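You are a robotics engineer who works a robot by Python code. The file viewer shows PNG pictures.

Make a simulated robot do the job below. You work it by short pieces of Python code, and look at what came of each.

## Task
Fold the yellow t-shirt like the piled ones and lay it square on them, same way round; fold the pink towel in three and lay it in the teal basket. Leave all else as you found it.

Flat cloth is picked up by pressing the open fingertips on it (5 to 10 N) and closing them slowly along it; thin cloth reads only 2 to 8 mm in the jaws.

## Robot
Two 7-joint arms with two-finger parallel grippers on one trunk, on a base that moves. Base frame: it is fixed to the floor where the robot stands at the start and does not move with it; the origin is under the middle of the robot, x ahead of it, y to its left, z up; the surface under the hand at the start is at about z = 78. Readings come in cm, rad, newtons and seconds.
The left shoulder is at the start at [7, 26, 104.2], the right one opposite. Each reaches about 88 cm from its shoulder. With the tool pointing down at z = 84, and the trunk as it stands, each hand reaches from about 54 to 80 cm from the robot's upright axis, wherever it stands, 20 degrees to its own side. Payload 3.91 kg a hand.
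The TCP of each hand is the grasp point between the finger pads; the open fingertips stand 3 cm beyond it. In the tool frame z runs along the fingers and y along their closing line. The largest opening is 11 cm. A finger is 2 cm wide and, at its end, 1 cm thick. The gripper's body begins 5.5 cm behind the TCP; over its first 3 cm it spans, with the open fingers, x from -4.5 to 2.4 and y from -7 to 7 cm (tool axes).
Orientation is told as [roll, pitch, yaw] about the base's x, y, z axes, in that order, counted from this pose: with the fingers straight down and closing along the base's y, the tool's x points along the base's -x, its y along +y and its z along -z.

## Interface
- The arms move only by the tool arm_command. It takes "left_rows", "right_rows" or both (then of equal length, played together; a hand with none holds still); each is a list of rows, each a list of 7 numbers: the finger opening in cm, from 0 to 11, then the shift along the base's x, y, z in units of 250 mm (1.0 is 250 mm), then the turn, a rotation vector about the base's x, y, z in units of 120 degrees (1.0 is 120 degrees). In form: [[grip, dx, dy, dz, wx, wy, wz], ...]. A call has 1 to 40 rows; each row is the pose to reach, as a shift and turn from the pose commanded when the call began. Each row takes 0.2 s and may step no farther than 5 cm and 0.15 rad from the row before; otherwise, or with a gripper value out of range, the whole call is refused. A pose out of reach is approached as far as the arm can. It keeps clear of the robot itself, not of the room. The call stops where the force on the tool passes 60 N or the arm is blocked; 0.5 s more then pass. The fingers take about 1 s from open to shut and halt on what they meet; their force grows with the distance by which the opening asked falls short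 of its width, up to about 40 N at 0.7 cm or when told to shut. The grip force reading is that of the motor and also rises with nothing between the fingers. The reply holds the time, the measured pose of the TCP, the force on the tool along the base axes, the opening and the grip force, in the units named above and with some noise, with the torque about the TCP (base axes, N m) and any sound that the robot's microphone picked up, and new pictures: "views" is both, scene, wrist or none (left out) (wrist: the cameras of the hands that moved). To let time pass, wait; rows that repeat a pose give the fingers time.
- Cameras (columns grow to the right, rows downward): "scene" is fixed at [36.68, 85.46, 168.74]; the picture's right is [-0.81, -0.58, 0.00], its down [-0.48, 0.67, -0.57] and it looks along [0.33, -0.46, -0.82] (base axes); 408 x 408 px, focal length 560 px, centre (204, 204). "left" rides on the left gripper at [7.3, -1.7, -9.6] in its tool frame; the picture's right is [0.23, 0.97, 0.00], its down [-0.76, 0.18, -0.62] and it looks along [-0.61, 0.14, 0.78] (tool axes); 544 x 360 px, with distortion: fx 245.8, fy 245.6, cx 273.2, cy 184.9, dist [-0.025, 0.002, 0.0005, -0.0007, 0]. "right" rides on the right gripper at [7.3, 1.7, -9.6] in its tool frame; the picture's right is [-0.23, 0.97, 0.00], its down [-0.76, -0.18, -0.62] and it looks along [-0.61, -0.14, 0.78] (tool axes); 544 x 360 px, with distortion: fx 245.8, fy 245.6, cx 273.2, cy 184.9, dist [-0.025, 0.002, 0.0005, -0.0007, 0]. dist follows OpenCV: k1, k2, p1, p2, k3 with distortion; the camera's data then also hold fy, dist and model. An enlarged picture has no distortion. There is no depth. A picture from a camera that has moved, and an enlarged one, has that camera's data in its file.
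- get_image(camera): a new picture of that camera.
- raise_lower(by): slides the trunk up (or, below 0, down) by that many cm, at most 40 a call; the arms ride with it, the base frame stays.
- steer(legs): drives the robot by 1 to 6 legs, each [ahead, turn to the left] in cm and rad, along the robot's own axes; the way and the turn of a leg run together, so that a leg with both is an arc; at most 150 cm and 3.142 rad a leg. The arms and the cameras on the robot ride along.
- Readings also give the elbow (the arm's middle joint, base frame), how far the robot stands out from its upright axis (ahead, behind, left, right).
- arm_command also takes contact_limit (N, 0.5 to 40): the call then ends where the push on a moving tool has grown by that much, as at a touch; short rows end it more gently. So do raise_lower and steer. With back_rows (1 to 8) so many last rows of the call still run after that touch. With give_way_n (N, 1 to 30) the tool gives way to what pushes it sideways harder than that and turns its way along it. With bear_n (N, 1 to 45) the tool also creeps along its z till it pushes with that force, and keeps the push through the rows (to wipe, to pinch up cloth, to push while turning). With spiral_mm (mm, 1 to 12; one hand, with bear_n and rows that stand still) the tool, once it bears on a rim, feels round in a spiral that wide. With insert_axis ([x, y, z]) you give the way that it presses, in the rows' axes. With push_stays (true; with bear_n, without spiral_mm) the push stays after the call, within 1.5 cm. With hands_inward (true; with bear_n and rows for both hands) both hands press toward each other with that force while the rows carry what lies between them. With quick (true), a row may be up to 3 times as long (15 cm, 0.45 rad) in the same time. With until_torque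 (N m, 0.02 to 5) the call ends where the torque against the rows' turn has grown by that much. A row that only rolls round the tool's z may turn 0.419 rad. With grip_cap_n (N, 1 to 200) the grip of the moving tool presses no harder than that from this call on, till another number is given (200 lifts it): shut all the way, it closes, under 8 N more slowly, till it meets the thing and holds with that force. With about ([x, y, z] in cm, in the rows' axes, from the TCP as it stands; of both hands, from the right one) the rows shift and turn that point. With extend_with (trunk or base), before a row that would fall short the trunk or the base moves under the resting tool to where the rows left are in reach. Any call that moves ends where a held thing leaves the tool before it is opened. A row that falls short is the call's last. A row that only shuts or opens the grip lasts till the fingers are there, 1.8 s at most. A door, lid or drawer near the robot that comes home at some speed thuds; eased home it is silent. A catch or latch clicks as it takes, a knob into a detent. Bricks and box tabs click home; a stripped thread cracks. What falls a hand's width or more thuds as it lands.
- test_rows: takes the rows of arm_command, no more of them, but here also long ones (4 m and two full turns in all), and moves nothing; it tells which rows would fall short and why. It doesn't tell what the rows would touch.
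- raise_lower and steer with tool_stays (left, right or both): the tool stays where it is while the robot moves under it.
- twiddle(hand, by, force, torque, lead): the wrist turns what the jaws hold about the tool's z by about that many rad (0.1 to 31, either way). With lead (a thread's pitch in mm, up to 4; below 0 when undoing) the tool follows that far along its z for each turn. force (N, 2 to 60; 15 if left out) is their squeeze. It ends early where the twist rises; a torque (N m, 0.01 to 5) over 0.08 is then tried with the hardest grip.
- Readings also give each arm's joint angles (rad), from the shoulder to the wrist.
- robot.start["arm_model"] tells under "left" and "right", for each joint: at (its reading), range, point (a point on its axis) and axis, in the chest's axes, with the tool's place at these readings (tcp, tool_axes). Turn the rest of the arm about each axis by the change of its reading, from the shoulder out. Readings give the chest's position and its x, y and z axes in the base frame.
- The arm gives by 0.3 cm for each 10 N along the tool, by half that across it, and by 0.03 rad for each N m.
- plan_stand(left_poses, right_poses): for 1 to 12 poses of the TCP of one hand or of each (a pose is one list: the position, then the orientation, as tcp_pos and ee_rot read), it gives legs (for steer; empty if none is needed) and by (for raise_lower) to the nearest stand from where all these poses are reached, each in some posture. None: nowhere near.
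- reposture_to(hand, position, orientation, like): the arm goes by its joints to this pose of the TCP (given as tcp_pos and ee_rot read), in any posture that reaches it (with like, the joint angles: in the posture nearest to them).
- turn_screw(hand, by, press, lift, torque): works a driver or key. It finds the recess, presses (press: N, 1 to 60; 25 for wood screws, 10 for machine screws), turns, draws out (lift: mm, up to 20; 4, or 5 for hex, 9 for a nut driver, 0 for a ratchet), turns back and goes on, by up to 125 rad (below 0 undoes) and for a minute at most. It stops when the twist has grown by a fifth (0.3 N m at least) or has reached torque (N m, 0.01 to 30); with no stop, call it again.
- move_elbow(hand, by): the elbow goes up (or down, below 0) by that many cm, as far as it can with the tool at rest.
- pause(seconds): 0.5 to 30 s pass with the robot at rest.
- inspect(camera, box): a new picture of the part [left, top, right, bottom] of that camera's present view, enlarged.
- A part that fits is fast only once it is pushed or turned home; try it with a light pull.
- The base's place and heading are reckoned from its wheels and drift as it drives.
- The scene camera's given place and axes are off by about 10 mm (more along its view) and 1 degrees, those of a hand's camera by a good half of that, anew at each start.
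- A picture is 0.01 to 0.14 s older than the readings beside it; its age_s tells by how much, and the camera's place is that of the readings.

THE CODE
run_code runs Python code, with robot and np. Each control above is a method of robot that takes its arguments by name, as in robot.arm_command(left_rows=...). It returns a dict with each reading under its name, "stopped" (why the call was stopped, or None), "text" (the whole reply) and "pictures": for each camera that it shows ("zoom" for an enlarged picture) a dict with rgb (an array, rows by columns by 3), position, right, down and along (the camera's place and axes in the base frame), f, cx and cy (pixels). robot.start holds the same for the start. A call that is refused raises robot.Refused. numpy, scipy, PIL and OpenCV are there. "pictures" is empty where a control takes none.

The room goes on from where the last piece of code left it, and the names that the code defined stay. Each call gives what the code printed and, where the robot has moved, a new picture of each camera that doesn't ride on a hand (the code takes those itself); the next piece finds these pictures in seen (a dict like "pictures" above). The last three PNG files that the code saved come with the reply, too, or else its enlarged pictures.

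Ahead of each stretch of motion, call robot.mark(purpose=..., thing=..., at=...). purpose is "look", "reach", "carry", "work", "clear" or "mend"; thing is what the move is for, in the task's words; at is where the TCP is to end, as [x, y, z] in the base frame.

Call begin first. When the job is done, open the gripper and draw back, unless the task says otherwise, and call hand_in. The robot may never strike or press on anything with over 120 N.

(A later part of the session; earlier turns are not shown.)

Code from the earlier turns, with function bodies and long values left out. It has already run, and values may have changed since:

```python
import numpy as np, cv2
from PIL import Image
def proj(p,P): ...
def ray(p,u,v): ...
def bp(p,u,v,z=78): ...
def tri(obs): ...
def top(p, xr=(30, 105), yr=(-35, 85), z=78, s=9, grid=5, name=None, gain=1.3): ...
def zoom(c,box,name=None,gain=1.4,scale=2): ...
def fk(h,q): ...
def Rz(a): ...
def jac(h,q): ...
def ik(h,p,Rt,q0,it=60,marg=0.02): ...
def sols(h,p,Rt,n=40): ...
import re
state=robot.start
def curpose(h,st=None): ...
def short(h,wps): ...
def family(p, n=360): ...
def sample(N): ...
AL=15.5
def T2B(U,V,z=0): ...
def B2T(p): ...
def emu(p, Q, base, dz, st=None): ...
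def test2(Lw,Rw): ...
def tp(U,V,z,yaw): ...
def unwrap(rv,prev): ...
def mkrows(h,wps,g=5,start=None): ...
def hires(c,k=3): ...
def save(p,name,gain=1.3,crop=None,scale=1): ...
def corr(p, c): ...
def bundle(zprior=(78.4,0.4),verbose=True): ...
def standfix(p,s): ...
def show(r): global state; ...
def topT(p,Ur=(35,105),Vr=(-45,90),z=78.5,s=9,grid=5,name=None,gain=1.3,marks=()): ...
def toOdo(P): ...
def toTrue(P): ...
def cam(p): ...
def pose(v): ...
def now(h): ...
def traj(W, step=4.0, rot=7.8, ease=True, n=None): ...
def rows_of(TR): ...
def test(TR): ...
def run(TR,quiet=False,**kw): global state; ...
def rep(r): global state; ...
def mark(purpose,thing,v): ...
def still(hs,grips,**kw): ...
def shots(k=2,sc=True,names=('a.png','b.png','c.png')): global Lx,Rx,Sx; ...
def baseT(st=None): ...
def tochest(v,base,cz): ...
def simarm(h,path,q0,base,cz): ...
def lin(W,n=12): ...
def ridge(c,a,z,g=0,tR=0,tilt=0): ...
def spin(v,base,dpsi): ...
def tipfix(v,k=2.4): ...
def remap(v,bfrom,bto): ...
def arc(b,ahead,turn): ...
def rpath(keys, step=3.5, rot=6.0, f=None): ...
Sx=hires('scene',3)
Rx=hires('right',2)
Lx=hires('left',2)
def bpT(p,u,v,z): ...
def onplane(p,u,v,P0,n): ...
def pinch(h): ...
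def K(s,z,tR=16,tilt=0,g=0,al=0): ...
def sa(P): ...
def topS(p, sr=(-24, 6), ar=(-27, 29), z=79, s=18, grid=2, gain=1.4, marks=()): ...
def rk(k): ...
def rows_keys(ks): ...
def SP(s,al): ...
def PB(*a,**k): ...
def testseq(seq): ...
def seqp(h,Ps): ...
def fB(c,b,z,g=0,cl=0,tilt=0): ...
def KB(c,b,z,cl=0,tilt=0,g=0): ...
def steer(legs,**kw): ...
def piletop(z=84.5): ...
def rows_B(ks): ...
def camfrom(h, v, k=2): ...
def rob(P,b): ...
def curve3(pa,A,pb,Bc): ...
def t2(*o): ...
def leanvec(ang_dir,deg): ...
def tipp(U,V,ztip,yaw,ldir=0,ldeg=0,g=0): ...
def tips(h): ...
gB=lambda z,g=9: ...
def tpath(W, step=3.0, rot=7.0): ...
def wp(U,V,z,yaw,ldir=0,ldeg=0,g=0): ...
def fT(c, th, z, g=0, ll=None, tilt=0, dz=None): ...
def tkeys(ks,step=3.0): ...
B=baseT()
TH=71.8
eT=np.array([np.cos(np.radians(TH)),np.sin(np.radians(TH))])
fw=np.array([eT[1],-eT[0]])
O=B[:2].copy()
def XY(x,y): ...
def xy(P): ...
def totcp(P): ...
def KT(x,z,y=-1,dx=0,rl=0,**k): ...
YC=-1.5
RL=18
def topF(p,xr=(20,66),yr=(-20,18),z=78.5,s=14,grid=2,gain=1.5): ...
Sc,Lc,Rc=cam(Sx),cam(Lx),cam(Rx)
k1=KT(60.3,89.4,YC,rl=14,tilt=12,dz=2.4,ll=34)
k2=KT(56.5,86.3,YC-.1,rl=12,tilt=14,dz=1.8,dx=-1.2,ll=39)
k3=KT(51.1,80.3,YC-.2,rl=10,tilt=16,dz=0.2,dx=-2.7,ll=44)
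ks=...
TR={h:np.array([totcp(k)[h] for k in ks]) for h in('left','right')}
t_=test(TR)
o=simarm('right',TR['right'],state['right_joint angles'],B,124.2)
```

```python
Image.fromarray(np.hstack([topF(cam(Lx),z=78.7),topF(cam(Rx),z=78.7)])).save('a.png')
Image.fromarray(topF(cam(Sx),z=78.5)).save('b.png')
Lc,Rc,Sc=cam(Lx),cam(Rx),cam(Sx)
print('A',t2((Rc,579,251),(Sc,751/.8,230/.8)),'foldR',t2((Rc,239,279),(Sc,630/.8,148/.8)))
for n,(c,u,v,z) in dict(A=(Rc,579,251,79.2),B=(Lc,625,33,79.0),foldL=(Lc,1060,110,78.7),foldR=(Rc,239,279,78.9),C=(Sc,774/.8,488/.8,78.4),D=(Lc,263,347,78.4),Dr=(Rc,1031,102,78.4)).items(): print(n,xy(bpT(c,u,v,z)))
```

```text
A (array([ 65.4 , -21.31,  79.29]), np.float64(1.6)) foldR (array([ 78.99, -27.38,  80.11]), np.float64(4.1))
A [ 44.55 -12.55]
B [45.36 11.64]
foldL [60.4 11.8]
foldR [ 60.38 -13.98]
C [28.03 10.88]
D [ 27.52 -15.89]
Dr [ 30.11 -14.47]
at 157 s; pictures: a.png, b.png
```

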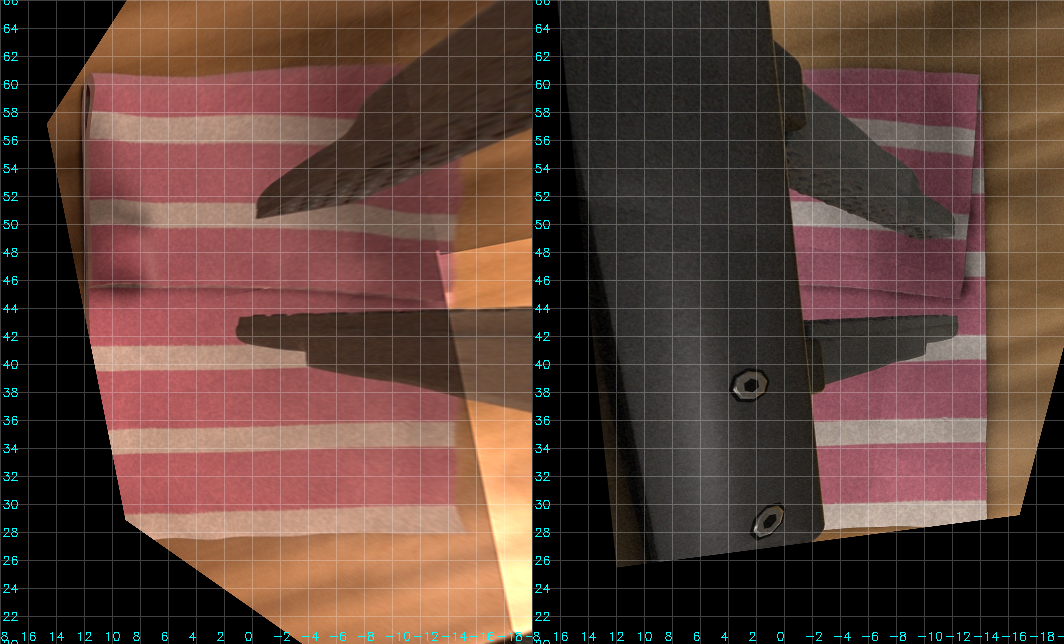

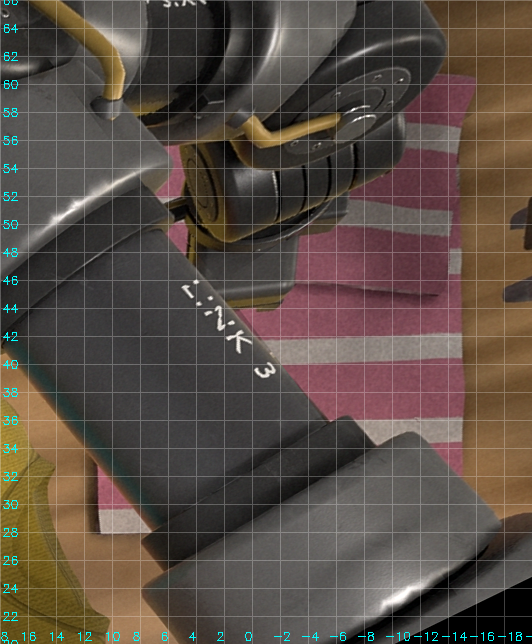

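```python
HT=9.8; YC=-1.65; DZ=0; LL=0
for rl0,rl1 in ((5,15),(8,17),(10,18)):
    ks=[KT(36,84,YC,rl=(rl0+19)/2,ll=10,g=4.5),KT(30.9,81.5,YC,rl=rl0,g=4.5),KT(30.9,78.4,YC,rl=rl0,g=4.5),KT(33,85,YC,rl=(rl0+rl1)/2,tilt=0),KT(43,90,YC,rl=rl1,tilt=-5),KT(52,86,YC,rl=rl1,tilt=-8),KT(55.6,80.8,YC,rl=rl1,tilt=-8),KT(61,81.5,YC,rl=rl1-4,tilt=0),KT(57.5,79.5,YC,rl=3)]
    TR=tkeys(ks,step=3); o=simarm('right',TR['right'],state['right_joint angles'],B,124.2)
    print(rl0,rl1,len(TR['left']),re.sub(r'\(1 is at the shoulder\)|; with extend_with[^)]*|; another posture[^;)]*','',test(TR)),'\n   elbowV',o[:,9].round(0),'q3',o[::5,2])
```

```text
5 15 23 every row is in reach 
   elbowV [-29. -29. -30. -31. -32. -32. -32. -31. -31. -31. -32. -32. -32. -32. -31. -30. -29. -27. -26. -26. -29. -32. -33.] q3 [-2.22 -2.22 -2.12 -2.25 -2.36]
8 17 23 every row is in reach 
   elbowV [-29. -29. -30. -30. -30. -30. -30. -29. -29. -30. -31. -31. -31. -31. -30. -29. -27. -26. -25. -25. -29. -32. -33.] q3 [-2.22 -2.22 -2.12 -2.27 -2.36]
10 18 23 every row is in reach 
   elbowV [-29. -29. -29. -30. -29. -29. -29. -29. -28. -29. -30. -30. -30. -30. -29. -28. -27. -25. -24. -25. -29. -32. -33.] q3 [-2.23 -2.22 -2.12 -2.28 -2.36]
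at 157 s; pictures: scene
```

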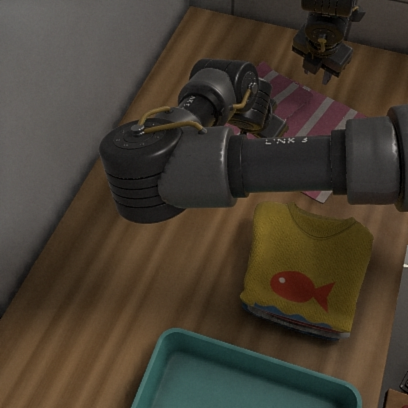

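```python
import inspect as _i
print(now('left'),now('right'),baseT())
shots()
```

```text
[  72.14    0.5    87.93 -109.93  -30.63    3.19    3.5 ] [  65.52  -19.87   87.87 -288.32  -20.6    -0.96    3.5 ] [ 26.95   4.53 -17.23]
at 157 s; pictures: a.png, b.png, c.png
```

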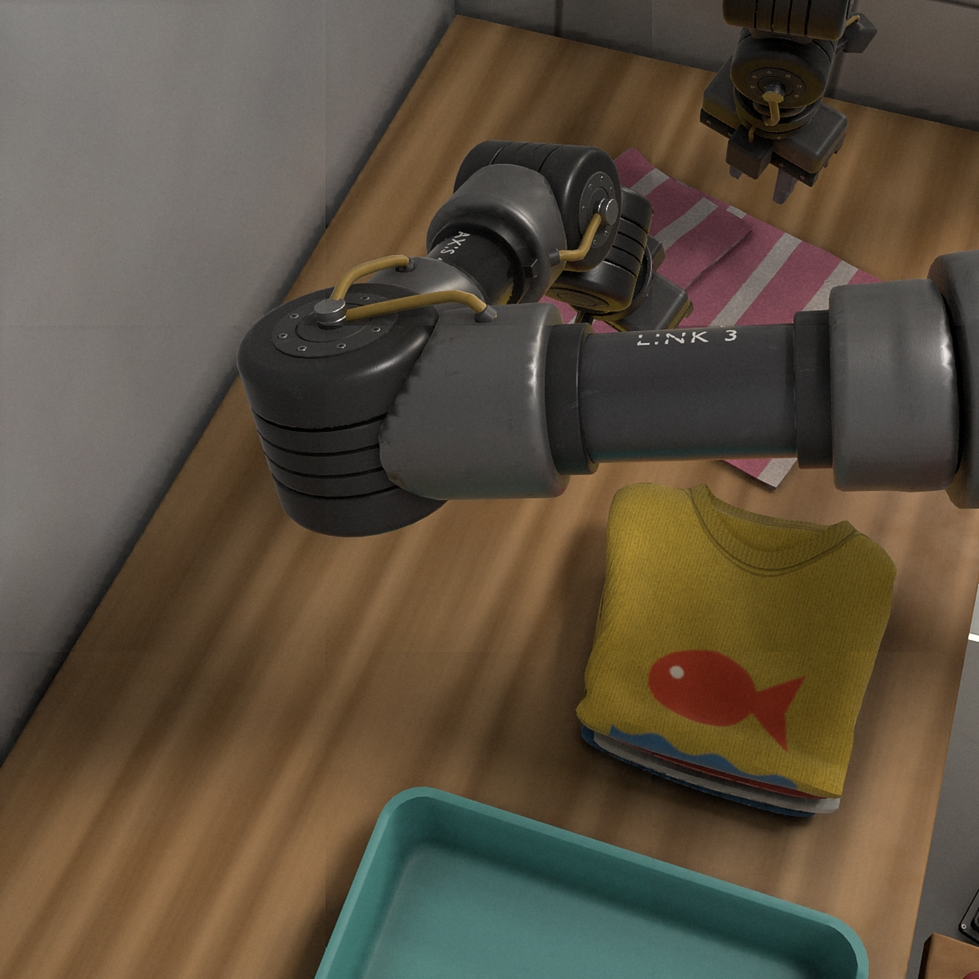

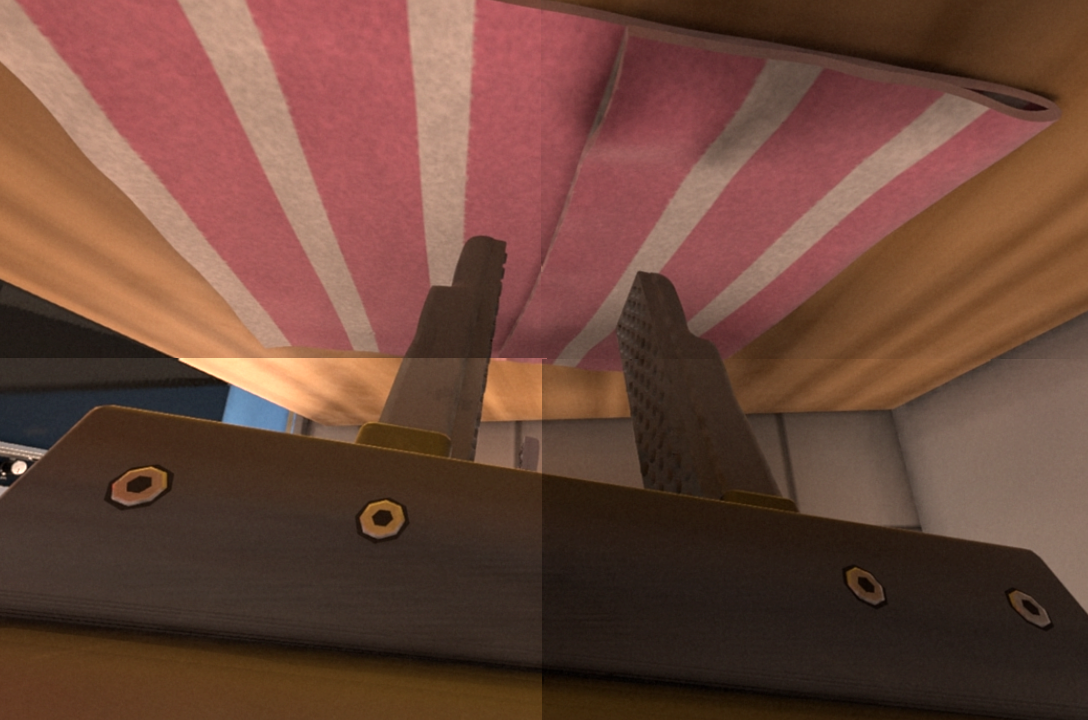

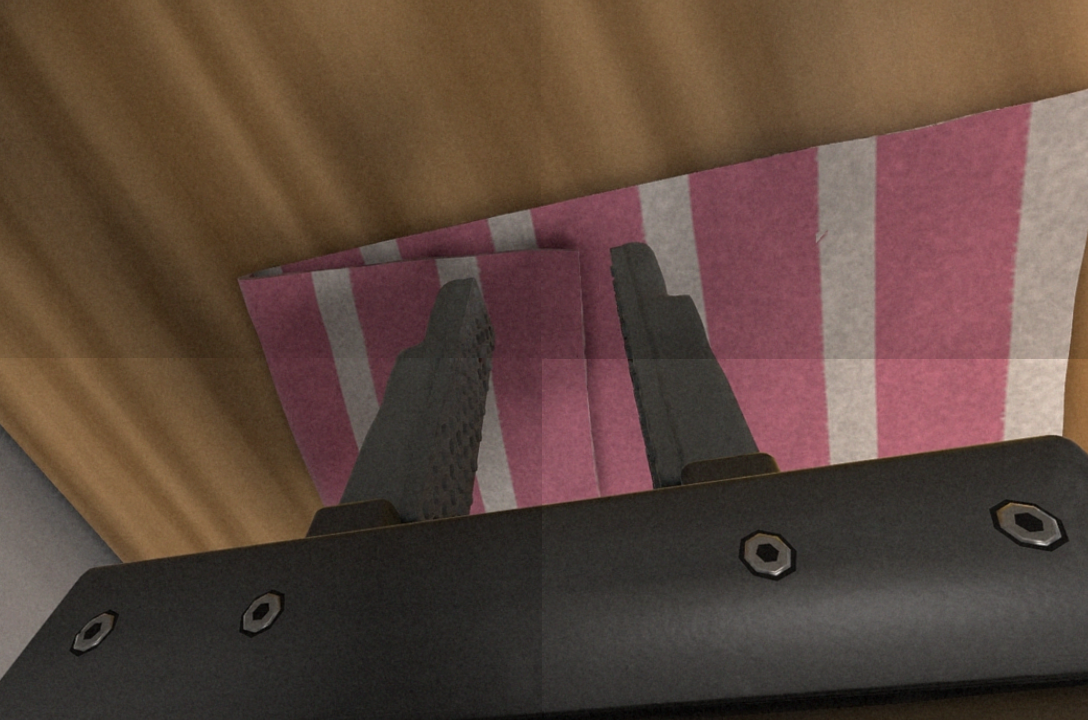

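```python
print(HT,YC,DZ,LL,O,fw,eT,TH)
a=topF(cam(Sx),xr=(24,66),s=14);b=topF(cam(Lx),xr=(24,66),s=14);c=topF(cam(Rx),xr=(24,66),s=14)
Image.fromarray(np.hstack([a,b,c])).save('a.png')
```

```text
9.8 -1.65 0 0 [26.96  4.53] [ 0.95 -0.31] [0.31 0.95] 71.8
at 157 s; pictures: a.png
```

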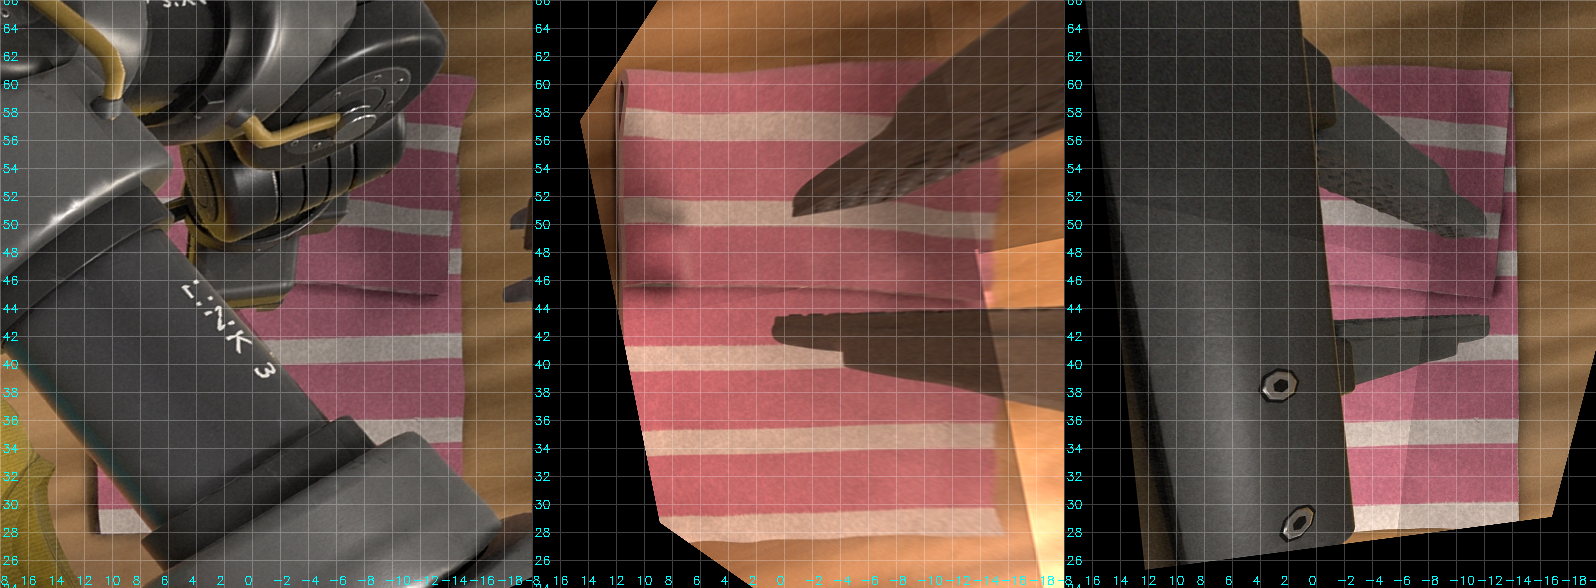

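```python
ks=[KT(36,84,YC,rl=13.5,ll=10,g=4.5),KT(31.2,81.5,YC,rl=8,g=4.5),KT(30.9,79.4,YC,rl=8,g=4.5)]
TR=tkeys(ks); print(len(TR['left']),test(TR))
sr=simarm('right',TR['right'],state['right_joint angles'],baseT(),124.2); print(sr[:,7:].round(1)[-3:])
mark('reach','pink towel',totcp(ks[-1])['left'])
r=run(TR)
shots()
```

```text
8 every row is in reach
[[  0.   63.  -30.5 123.3]
 [  0.   62.9 -30.3 121.4]
 [  0.   62.9 -30.3 120.6]]
t 159.7 stopped None base [25.3, 10.99, -0.021] chest z 124.22
left [  58.88    2.66   82.38 -108.04    0.11   -0.04] F [0.1, 0.3, -0.2] open 4.36 gf 0.0
    q [1.429, 0.037, -2.084, 2.162, -1.208, -0.4, 2.079] elbow T [ 77.06  14.91 117.4 ]
right [  52.88  -15.61   82.33 -288.33   -7.91    2.92] F [0.1, 0.5, 0.3] open 4.39 gf 0.0
    q [1.524, -0.033, -2.241, 2.187, -1.15, -0.323, 2.183] elbow T [ 63.19 -30.11 120.5 ]
["left joints allow a turn about the tool's z of: [5.061, -0.873]", "right joints allow a turn about the tool's z of: [0.698, -5.236]"]
at 160 s; pictures: scene, a.png, b.png, c.png
```

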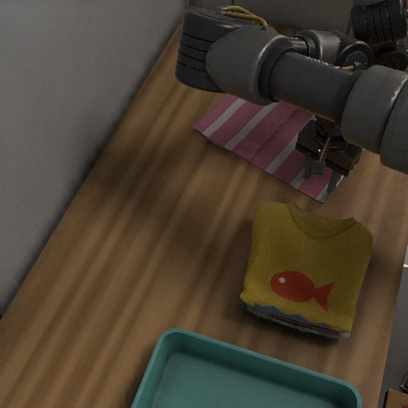

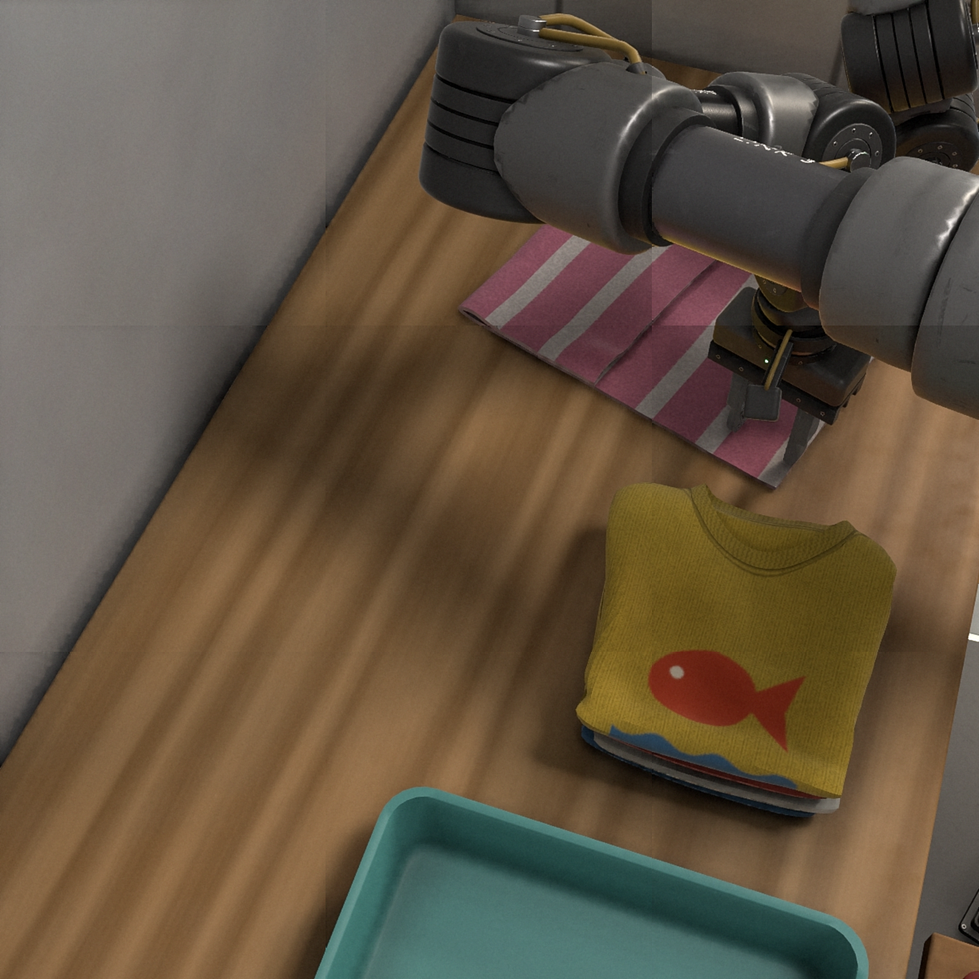

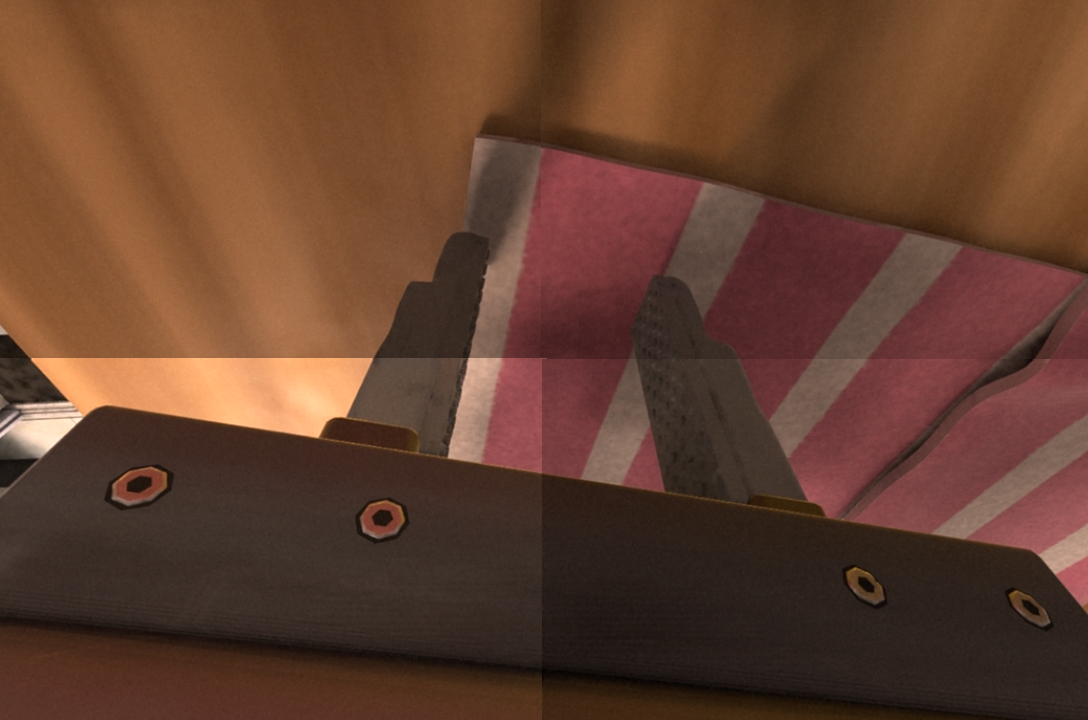

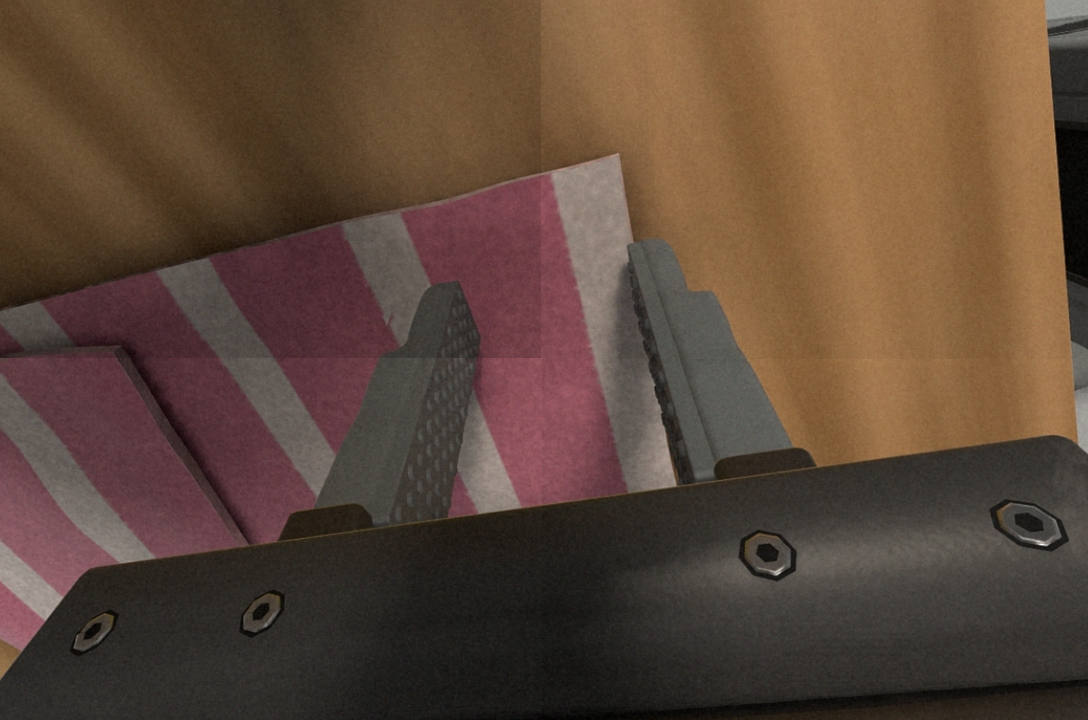

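```python
b=topF(cam(Lx),xr=(24,40),yr=(2,16),s=40,grid=1);c=topF(cam(Rx),xr=(24,40),yr=(-18,-4),s=40,grid=1)
for im,h,yr in((b,'left',(2,16)),(c,'right',(-18,-4))):
    t=xy(tips(h)); print(h,t)
    for s_ in(-1,1):
        x0=t[0]+s_*2.2;x1=t[0]+s_*3.2
        cv2.rectangle(im,(int((yr[1]-t[1]-1)*40),int((40-x0)*40)),(int((yr[1]-t[1]+1)*40),int((40-x1)*40)),(0,255,0),1)
Image.fromarray(np.hstack([b,c])).save('a.png')
```

```text
left [30.91  8.21]
right [ 30.91 -11.47]
at 160 s; pictures: a.png
```

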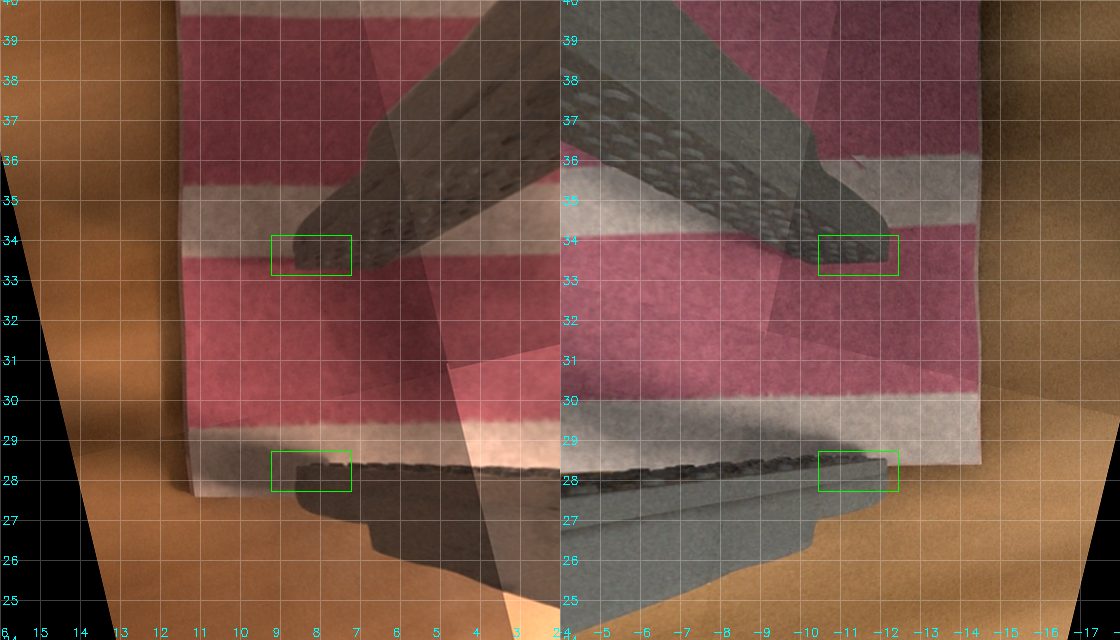

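```python
k=KT(31.5,78.85,YC,rl=8,g=4.5,dx=-0.7)
TR=tkeys([k]); print(len(TR['left']))
r=run(TR,quiet=True)
hs=['left','right']
r=still(hs,[4.5]*5,bear_n=7)
r=still(hs,[3.8,3.1,2.4,1.7,0,0],bear_n=7)
shots()
```

```text
2
t 162.5 stopped None base [25.31, 10.99, -0.021] chest z 124.23
left [  58.71    2.7    81.35 -108.44   -0.07    0.14] F [0.4, 0.6, 6.8] open 4.36 gf 0.0
    q [1.401, 0.044, -2.094, 2.14, -1.197, -0.421, 2.044] elbow T [ 76.92  15.16 116.3 ]
right [  53.37  -15.83   81.41 -288.31   -7.25    2.52] F [0.1, -0.8, 6.1] open 4.39 gf 0.0
    q [1.503, -0.012, -2.248, 2.155, -1.136, -0.342, 2.135] elbow T [ 63.   -30.78 119.8 ]
['left_mean force: [0.37, 0.39, 3.52]', 'right_mean force: [0.11, -0.07, 4.02]', "left joints allow a turn about the tool's z of: [5.061, -0.873]", "right joints allow a turn about the tool's z of: [0.873, -5.061]"]
t 169.7 stopped None base [25.3, 10.99, -0.021] chest z 124.23
left [  58.73    2.68   81.38 -108.33   -0.11    0.04] F [1.5, -1.2, 4.8] open 0.65 gf 4.7
    q [1.401, 0.044, -2.091, 2.14, -1.201, -0.422, 2.046] elbow T [ 76.92  15.16 116.3 ]
right [  53.31  -15.84   81.4  -288.3    -7.02    2.32] F [-1.0, 1.2, 7.7] open 0.65 gf 5.3
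    q [1.503, -0.01, -2.248, 2.161, -1.136, -0.349, 2.135] elbow T [ 62.97 -30.88 119.7 ]
['left_mean force: [1.24, -0.2, 6.97]', 'right_mean force: [-0.6, 0.96, 6.94]', "left joints allow a turn about the tool's z of: [5.061, -0.873]", "right joints allow a turn about the tool's z of: [0.873, -5.061]"]
at 170 s; pictures: scene, a.png, b.png, c.png
```

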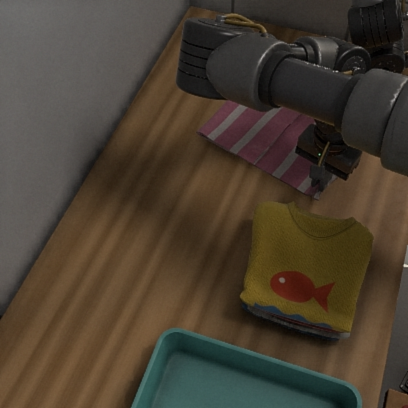

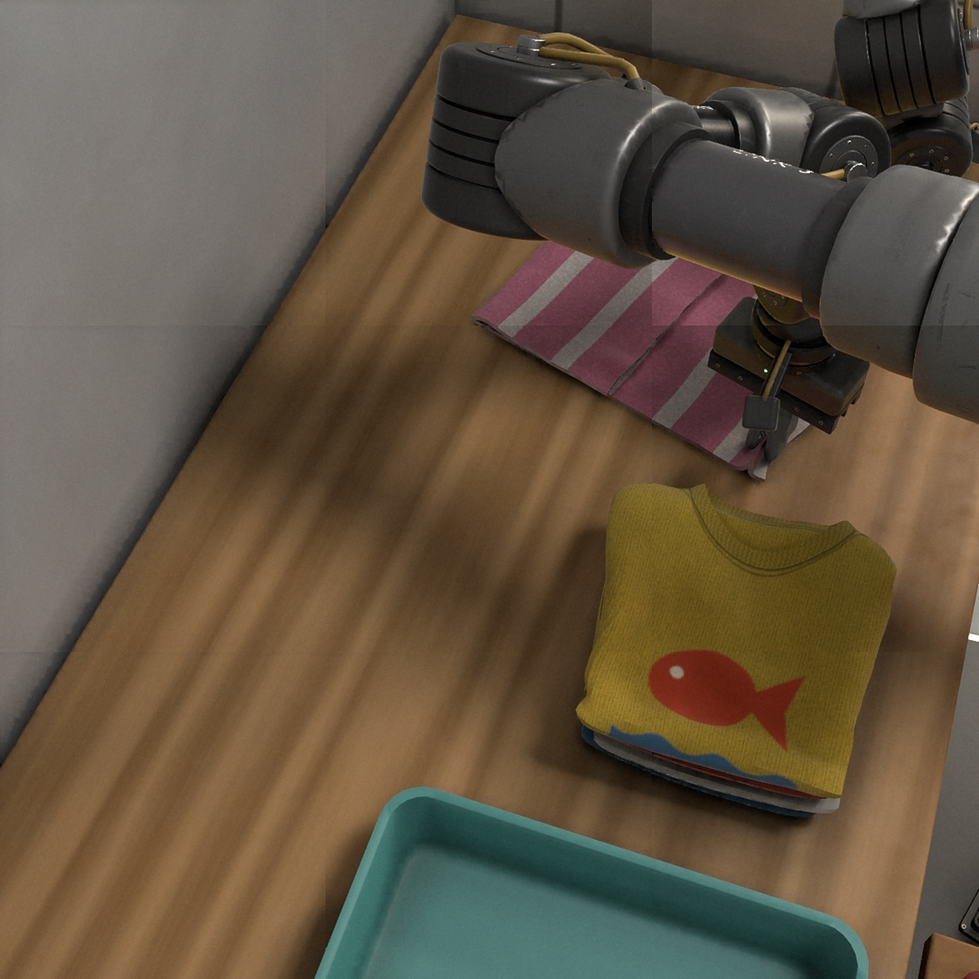

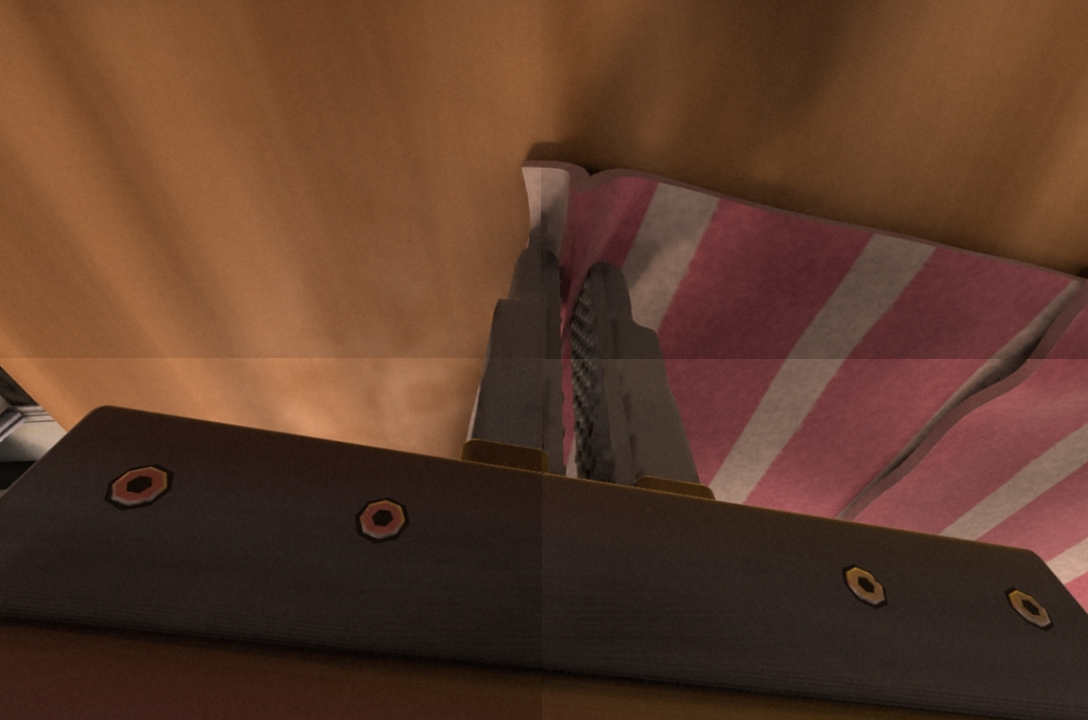

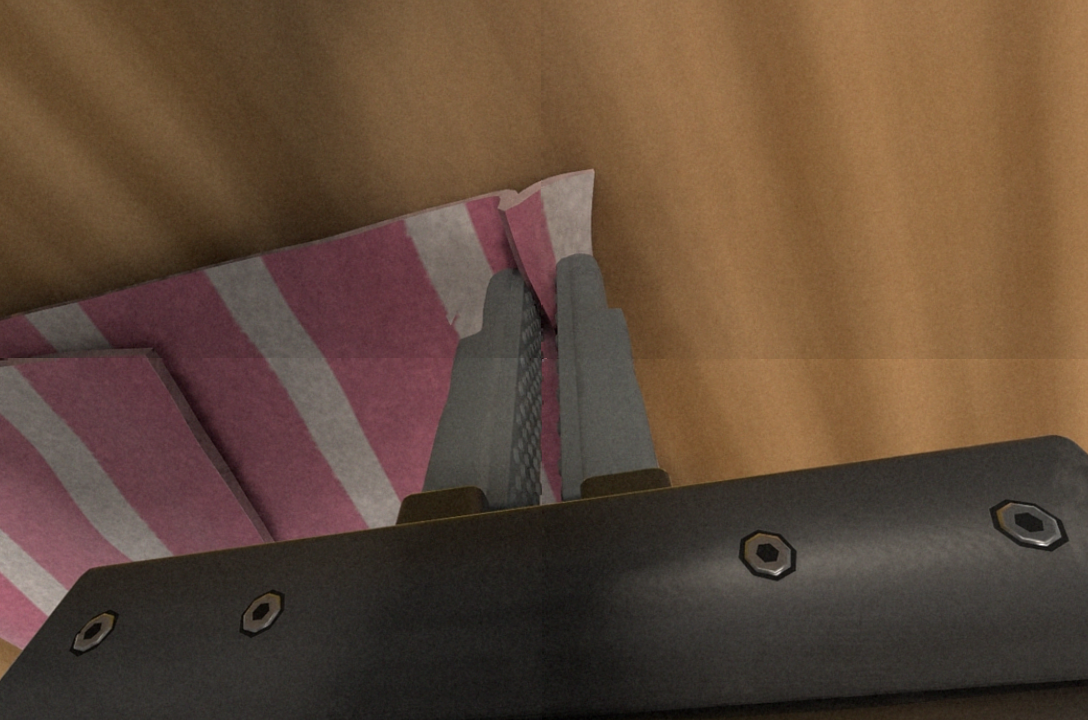

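```python
a=topF(cam(Sx),xr=(24,66),s=14,z=79);b=topF(cam(Lx),xr=(24,66),s=14,z=79);c=topF(cam(Rx),xr=(24,66),s=14,z=79)
Image.fromarray(np.hstack([a,b,c])).save('a.png')
print(xy(tips('left')),xy(tips('right')))
```

```text
[30.76  8.16] [ 31.39 -11.5 ]
at 170 s; pictures: a.png
```

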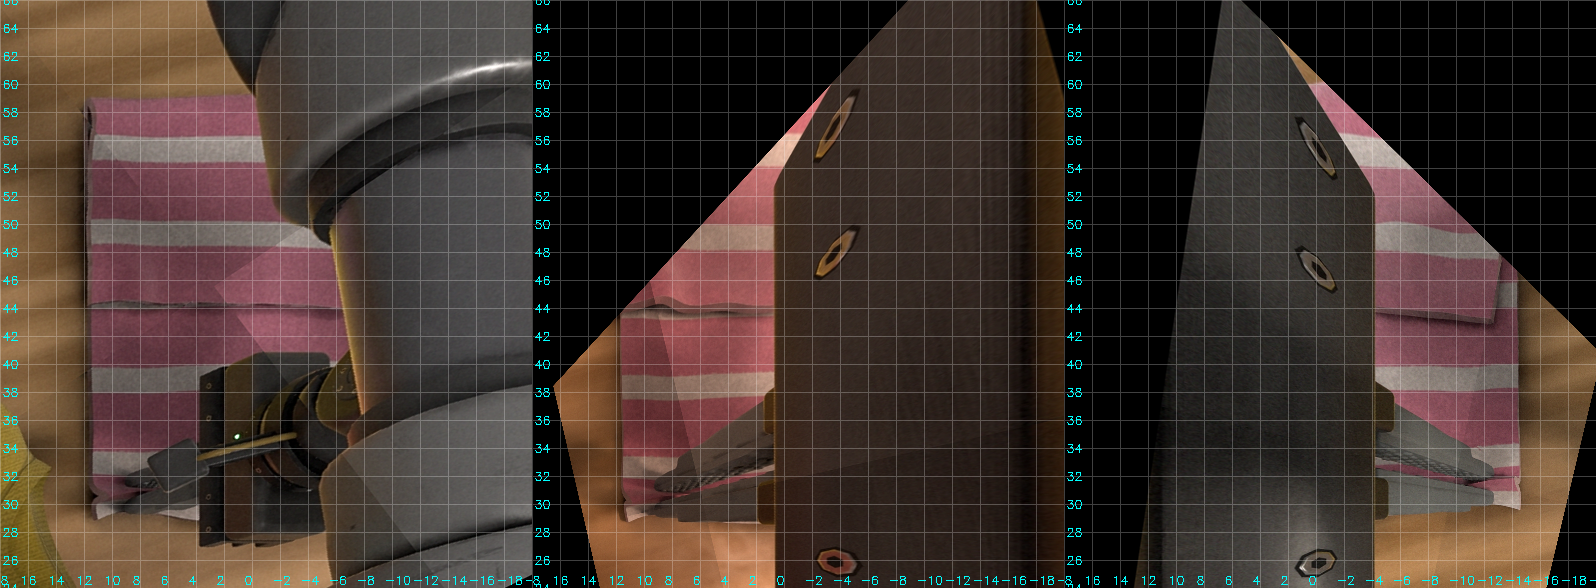

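```python
ks=[KT(33.2,84.3,YC,rl=12,dx=-.6),KT(41.5,88.8,YC,rl=17,tilt=-5,dx=-.6),KT(50,85.6,YC,rl=17,tilt=-8,dx=-.6),KT(54.1,81.2,YC,rl=17,tilt=-8,dx=-.6)]
TR=tkeys(ks,2.4); print(len(TR['left']),test(TR))
sr=simarm('right',TR['right'],state['right_joint angles'],baseT(),124.2); print(sr[:,9].round(1))
mark('work','pink towel',totcp(ks[-1])['left'])
r=run(TR)
shots()
```

```text
15 every row is in reach
[-30.5 -29.9 -29.6 -29.9 -30.3 -30.6 -30.7 -30.7 -30.5 -30.  -29.3 -28.4 -27.3 -26.4 -26. ]
t 173.2 stopped None base [25.3, 10.99, -0.021] chest z 124.24
left [  80.76   -4.55   83.87 -108.21    2.62    7.58] F [-0.1, 0.3, 0.0] open 0.4 gf 40.1
    q [1.524, 0.03, -2.075, 1.229, -1.126, 0.25, 1.218] elbow T [ 77.46  14.48 121.  ]
right [  75.5   -22.57   83.91 -287.91  -14.16   12.63] F [0.1, 0.3, 1.1] open 0.4 gf 40.1
    q [1.574, -0.133, -2.327, 1.129, -1.211, 0.358, 1.267] elbow T [ 63.9  -26.57 122.3 ]
["left joints allow a turn about the tool's z of: [4.538, -1.92]", "right joints allow a turn about the tool's z of: [0.175, -4.363]"]
at 173 s; pictures: scene, a.png, b.png, c.png
```

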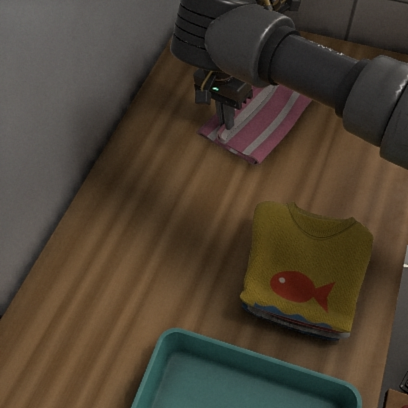

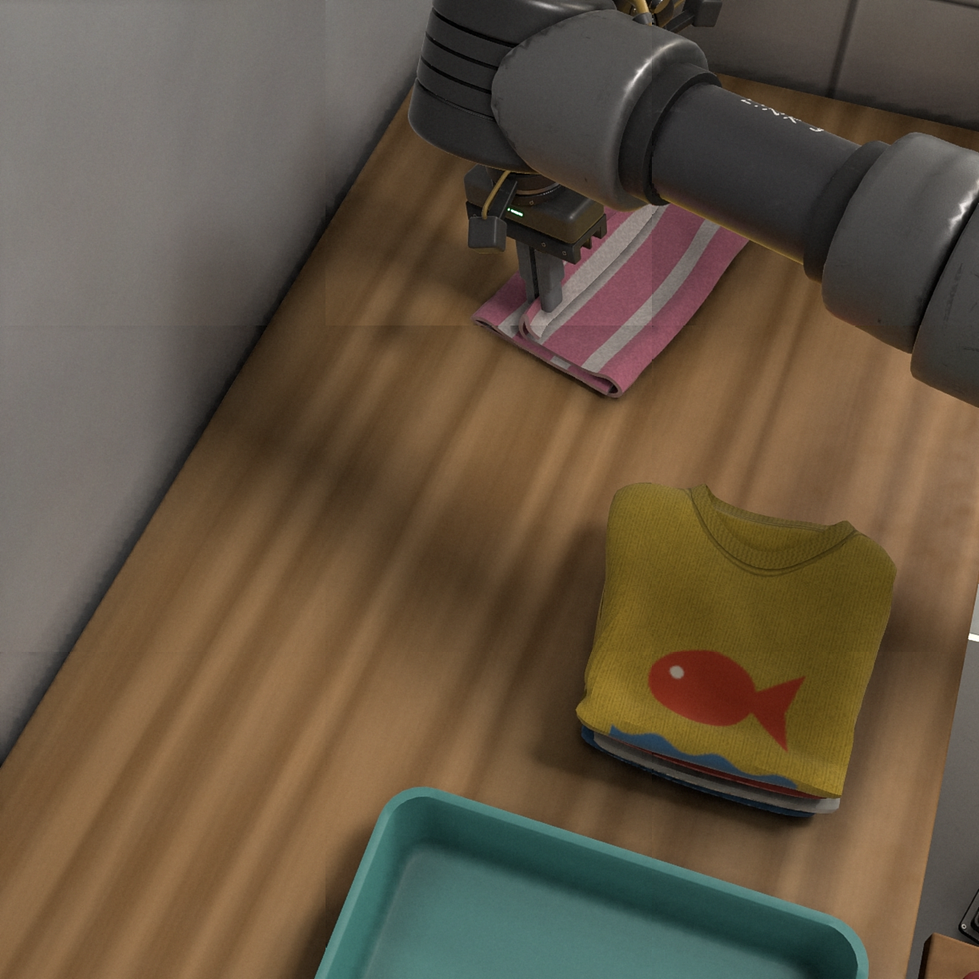

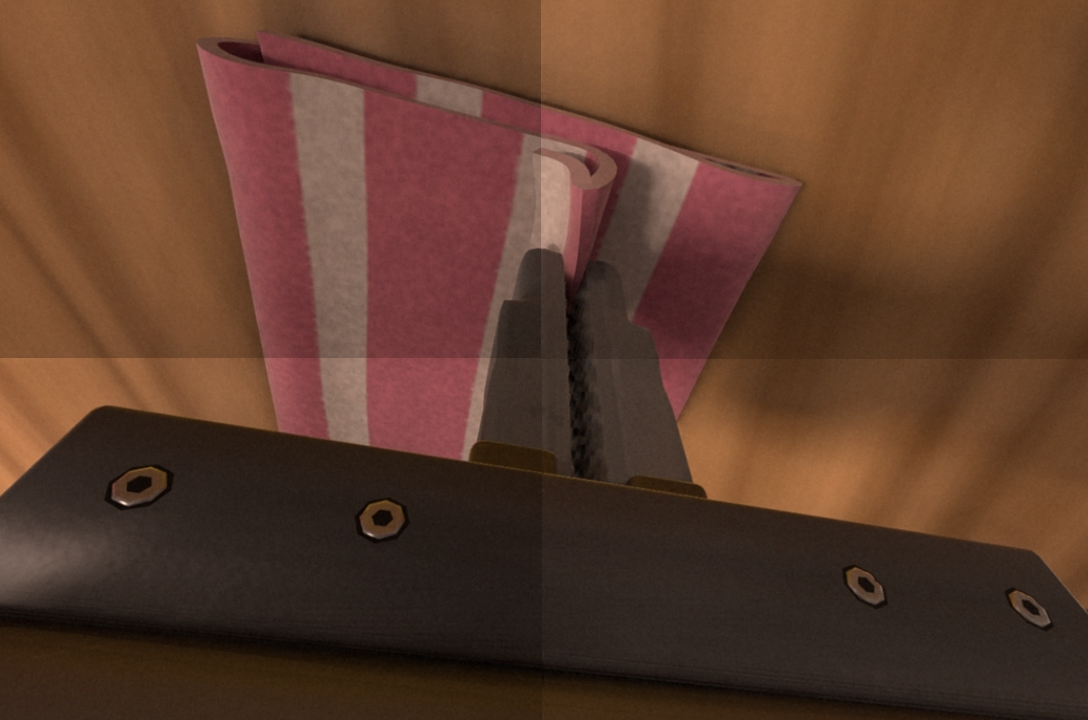

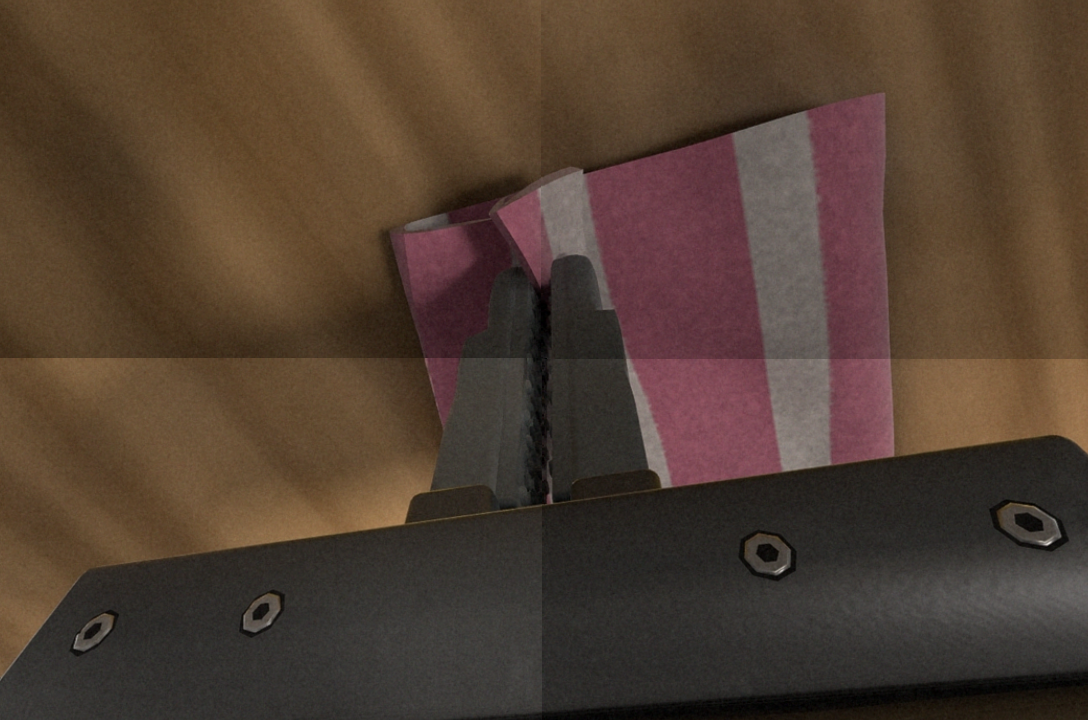

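```python
a=topF(cam(Sx),xr=(36,66),s=16,z=79.7);b=topF(cam(Lx),xr=(36,66),s=16,z=79.7);c=topF(cam(Rx),xr=(36,66),s=16,z=79.7)
Image.fromarray(np.hstack([a,b,c])).save('a.png')
print(xy(tips('left')),xy(tips('right')),tips('left'),tips('right'))
zoom('scene',[190,105,270,170],'b.png')
```

```text
[53.53  8.19] [ 54.19 -11.47] [80.37 -4.41 80.9 ] [ 74.85 -23.29  81.07]
at 173 s; pictures: a.png, b.png
```

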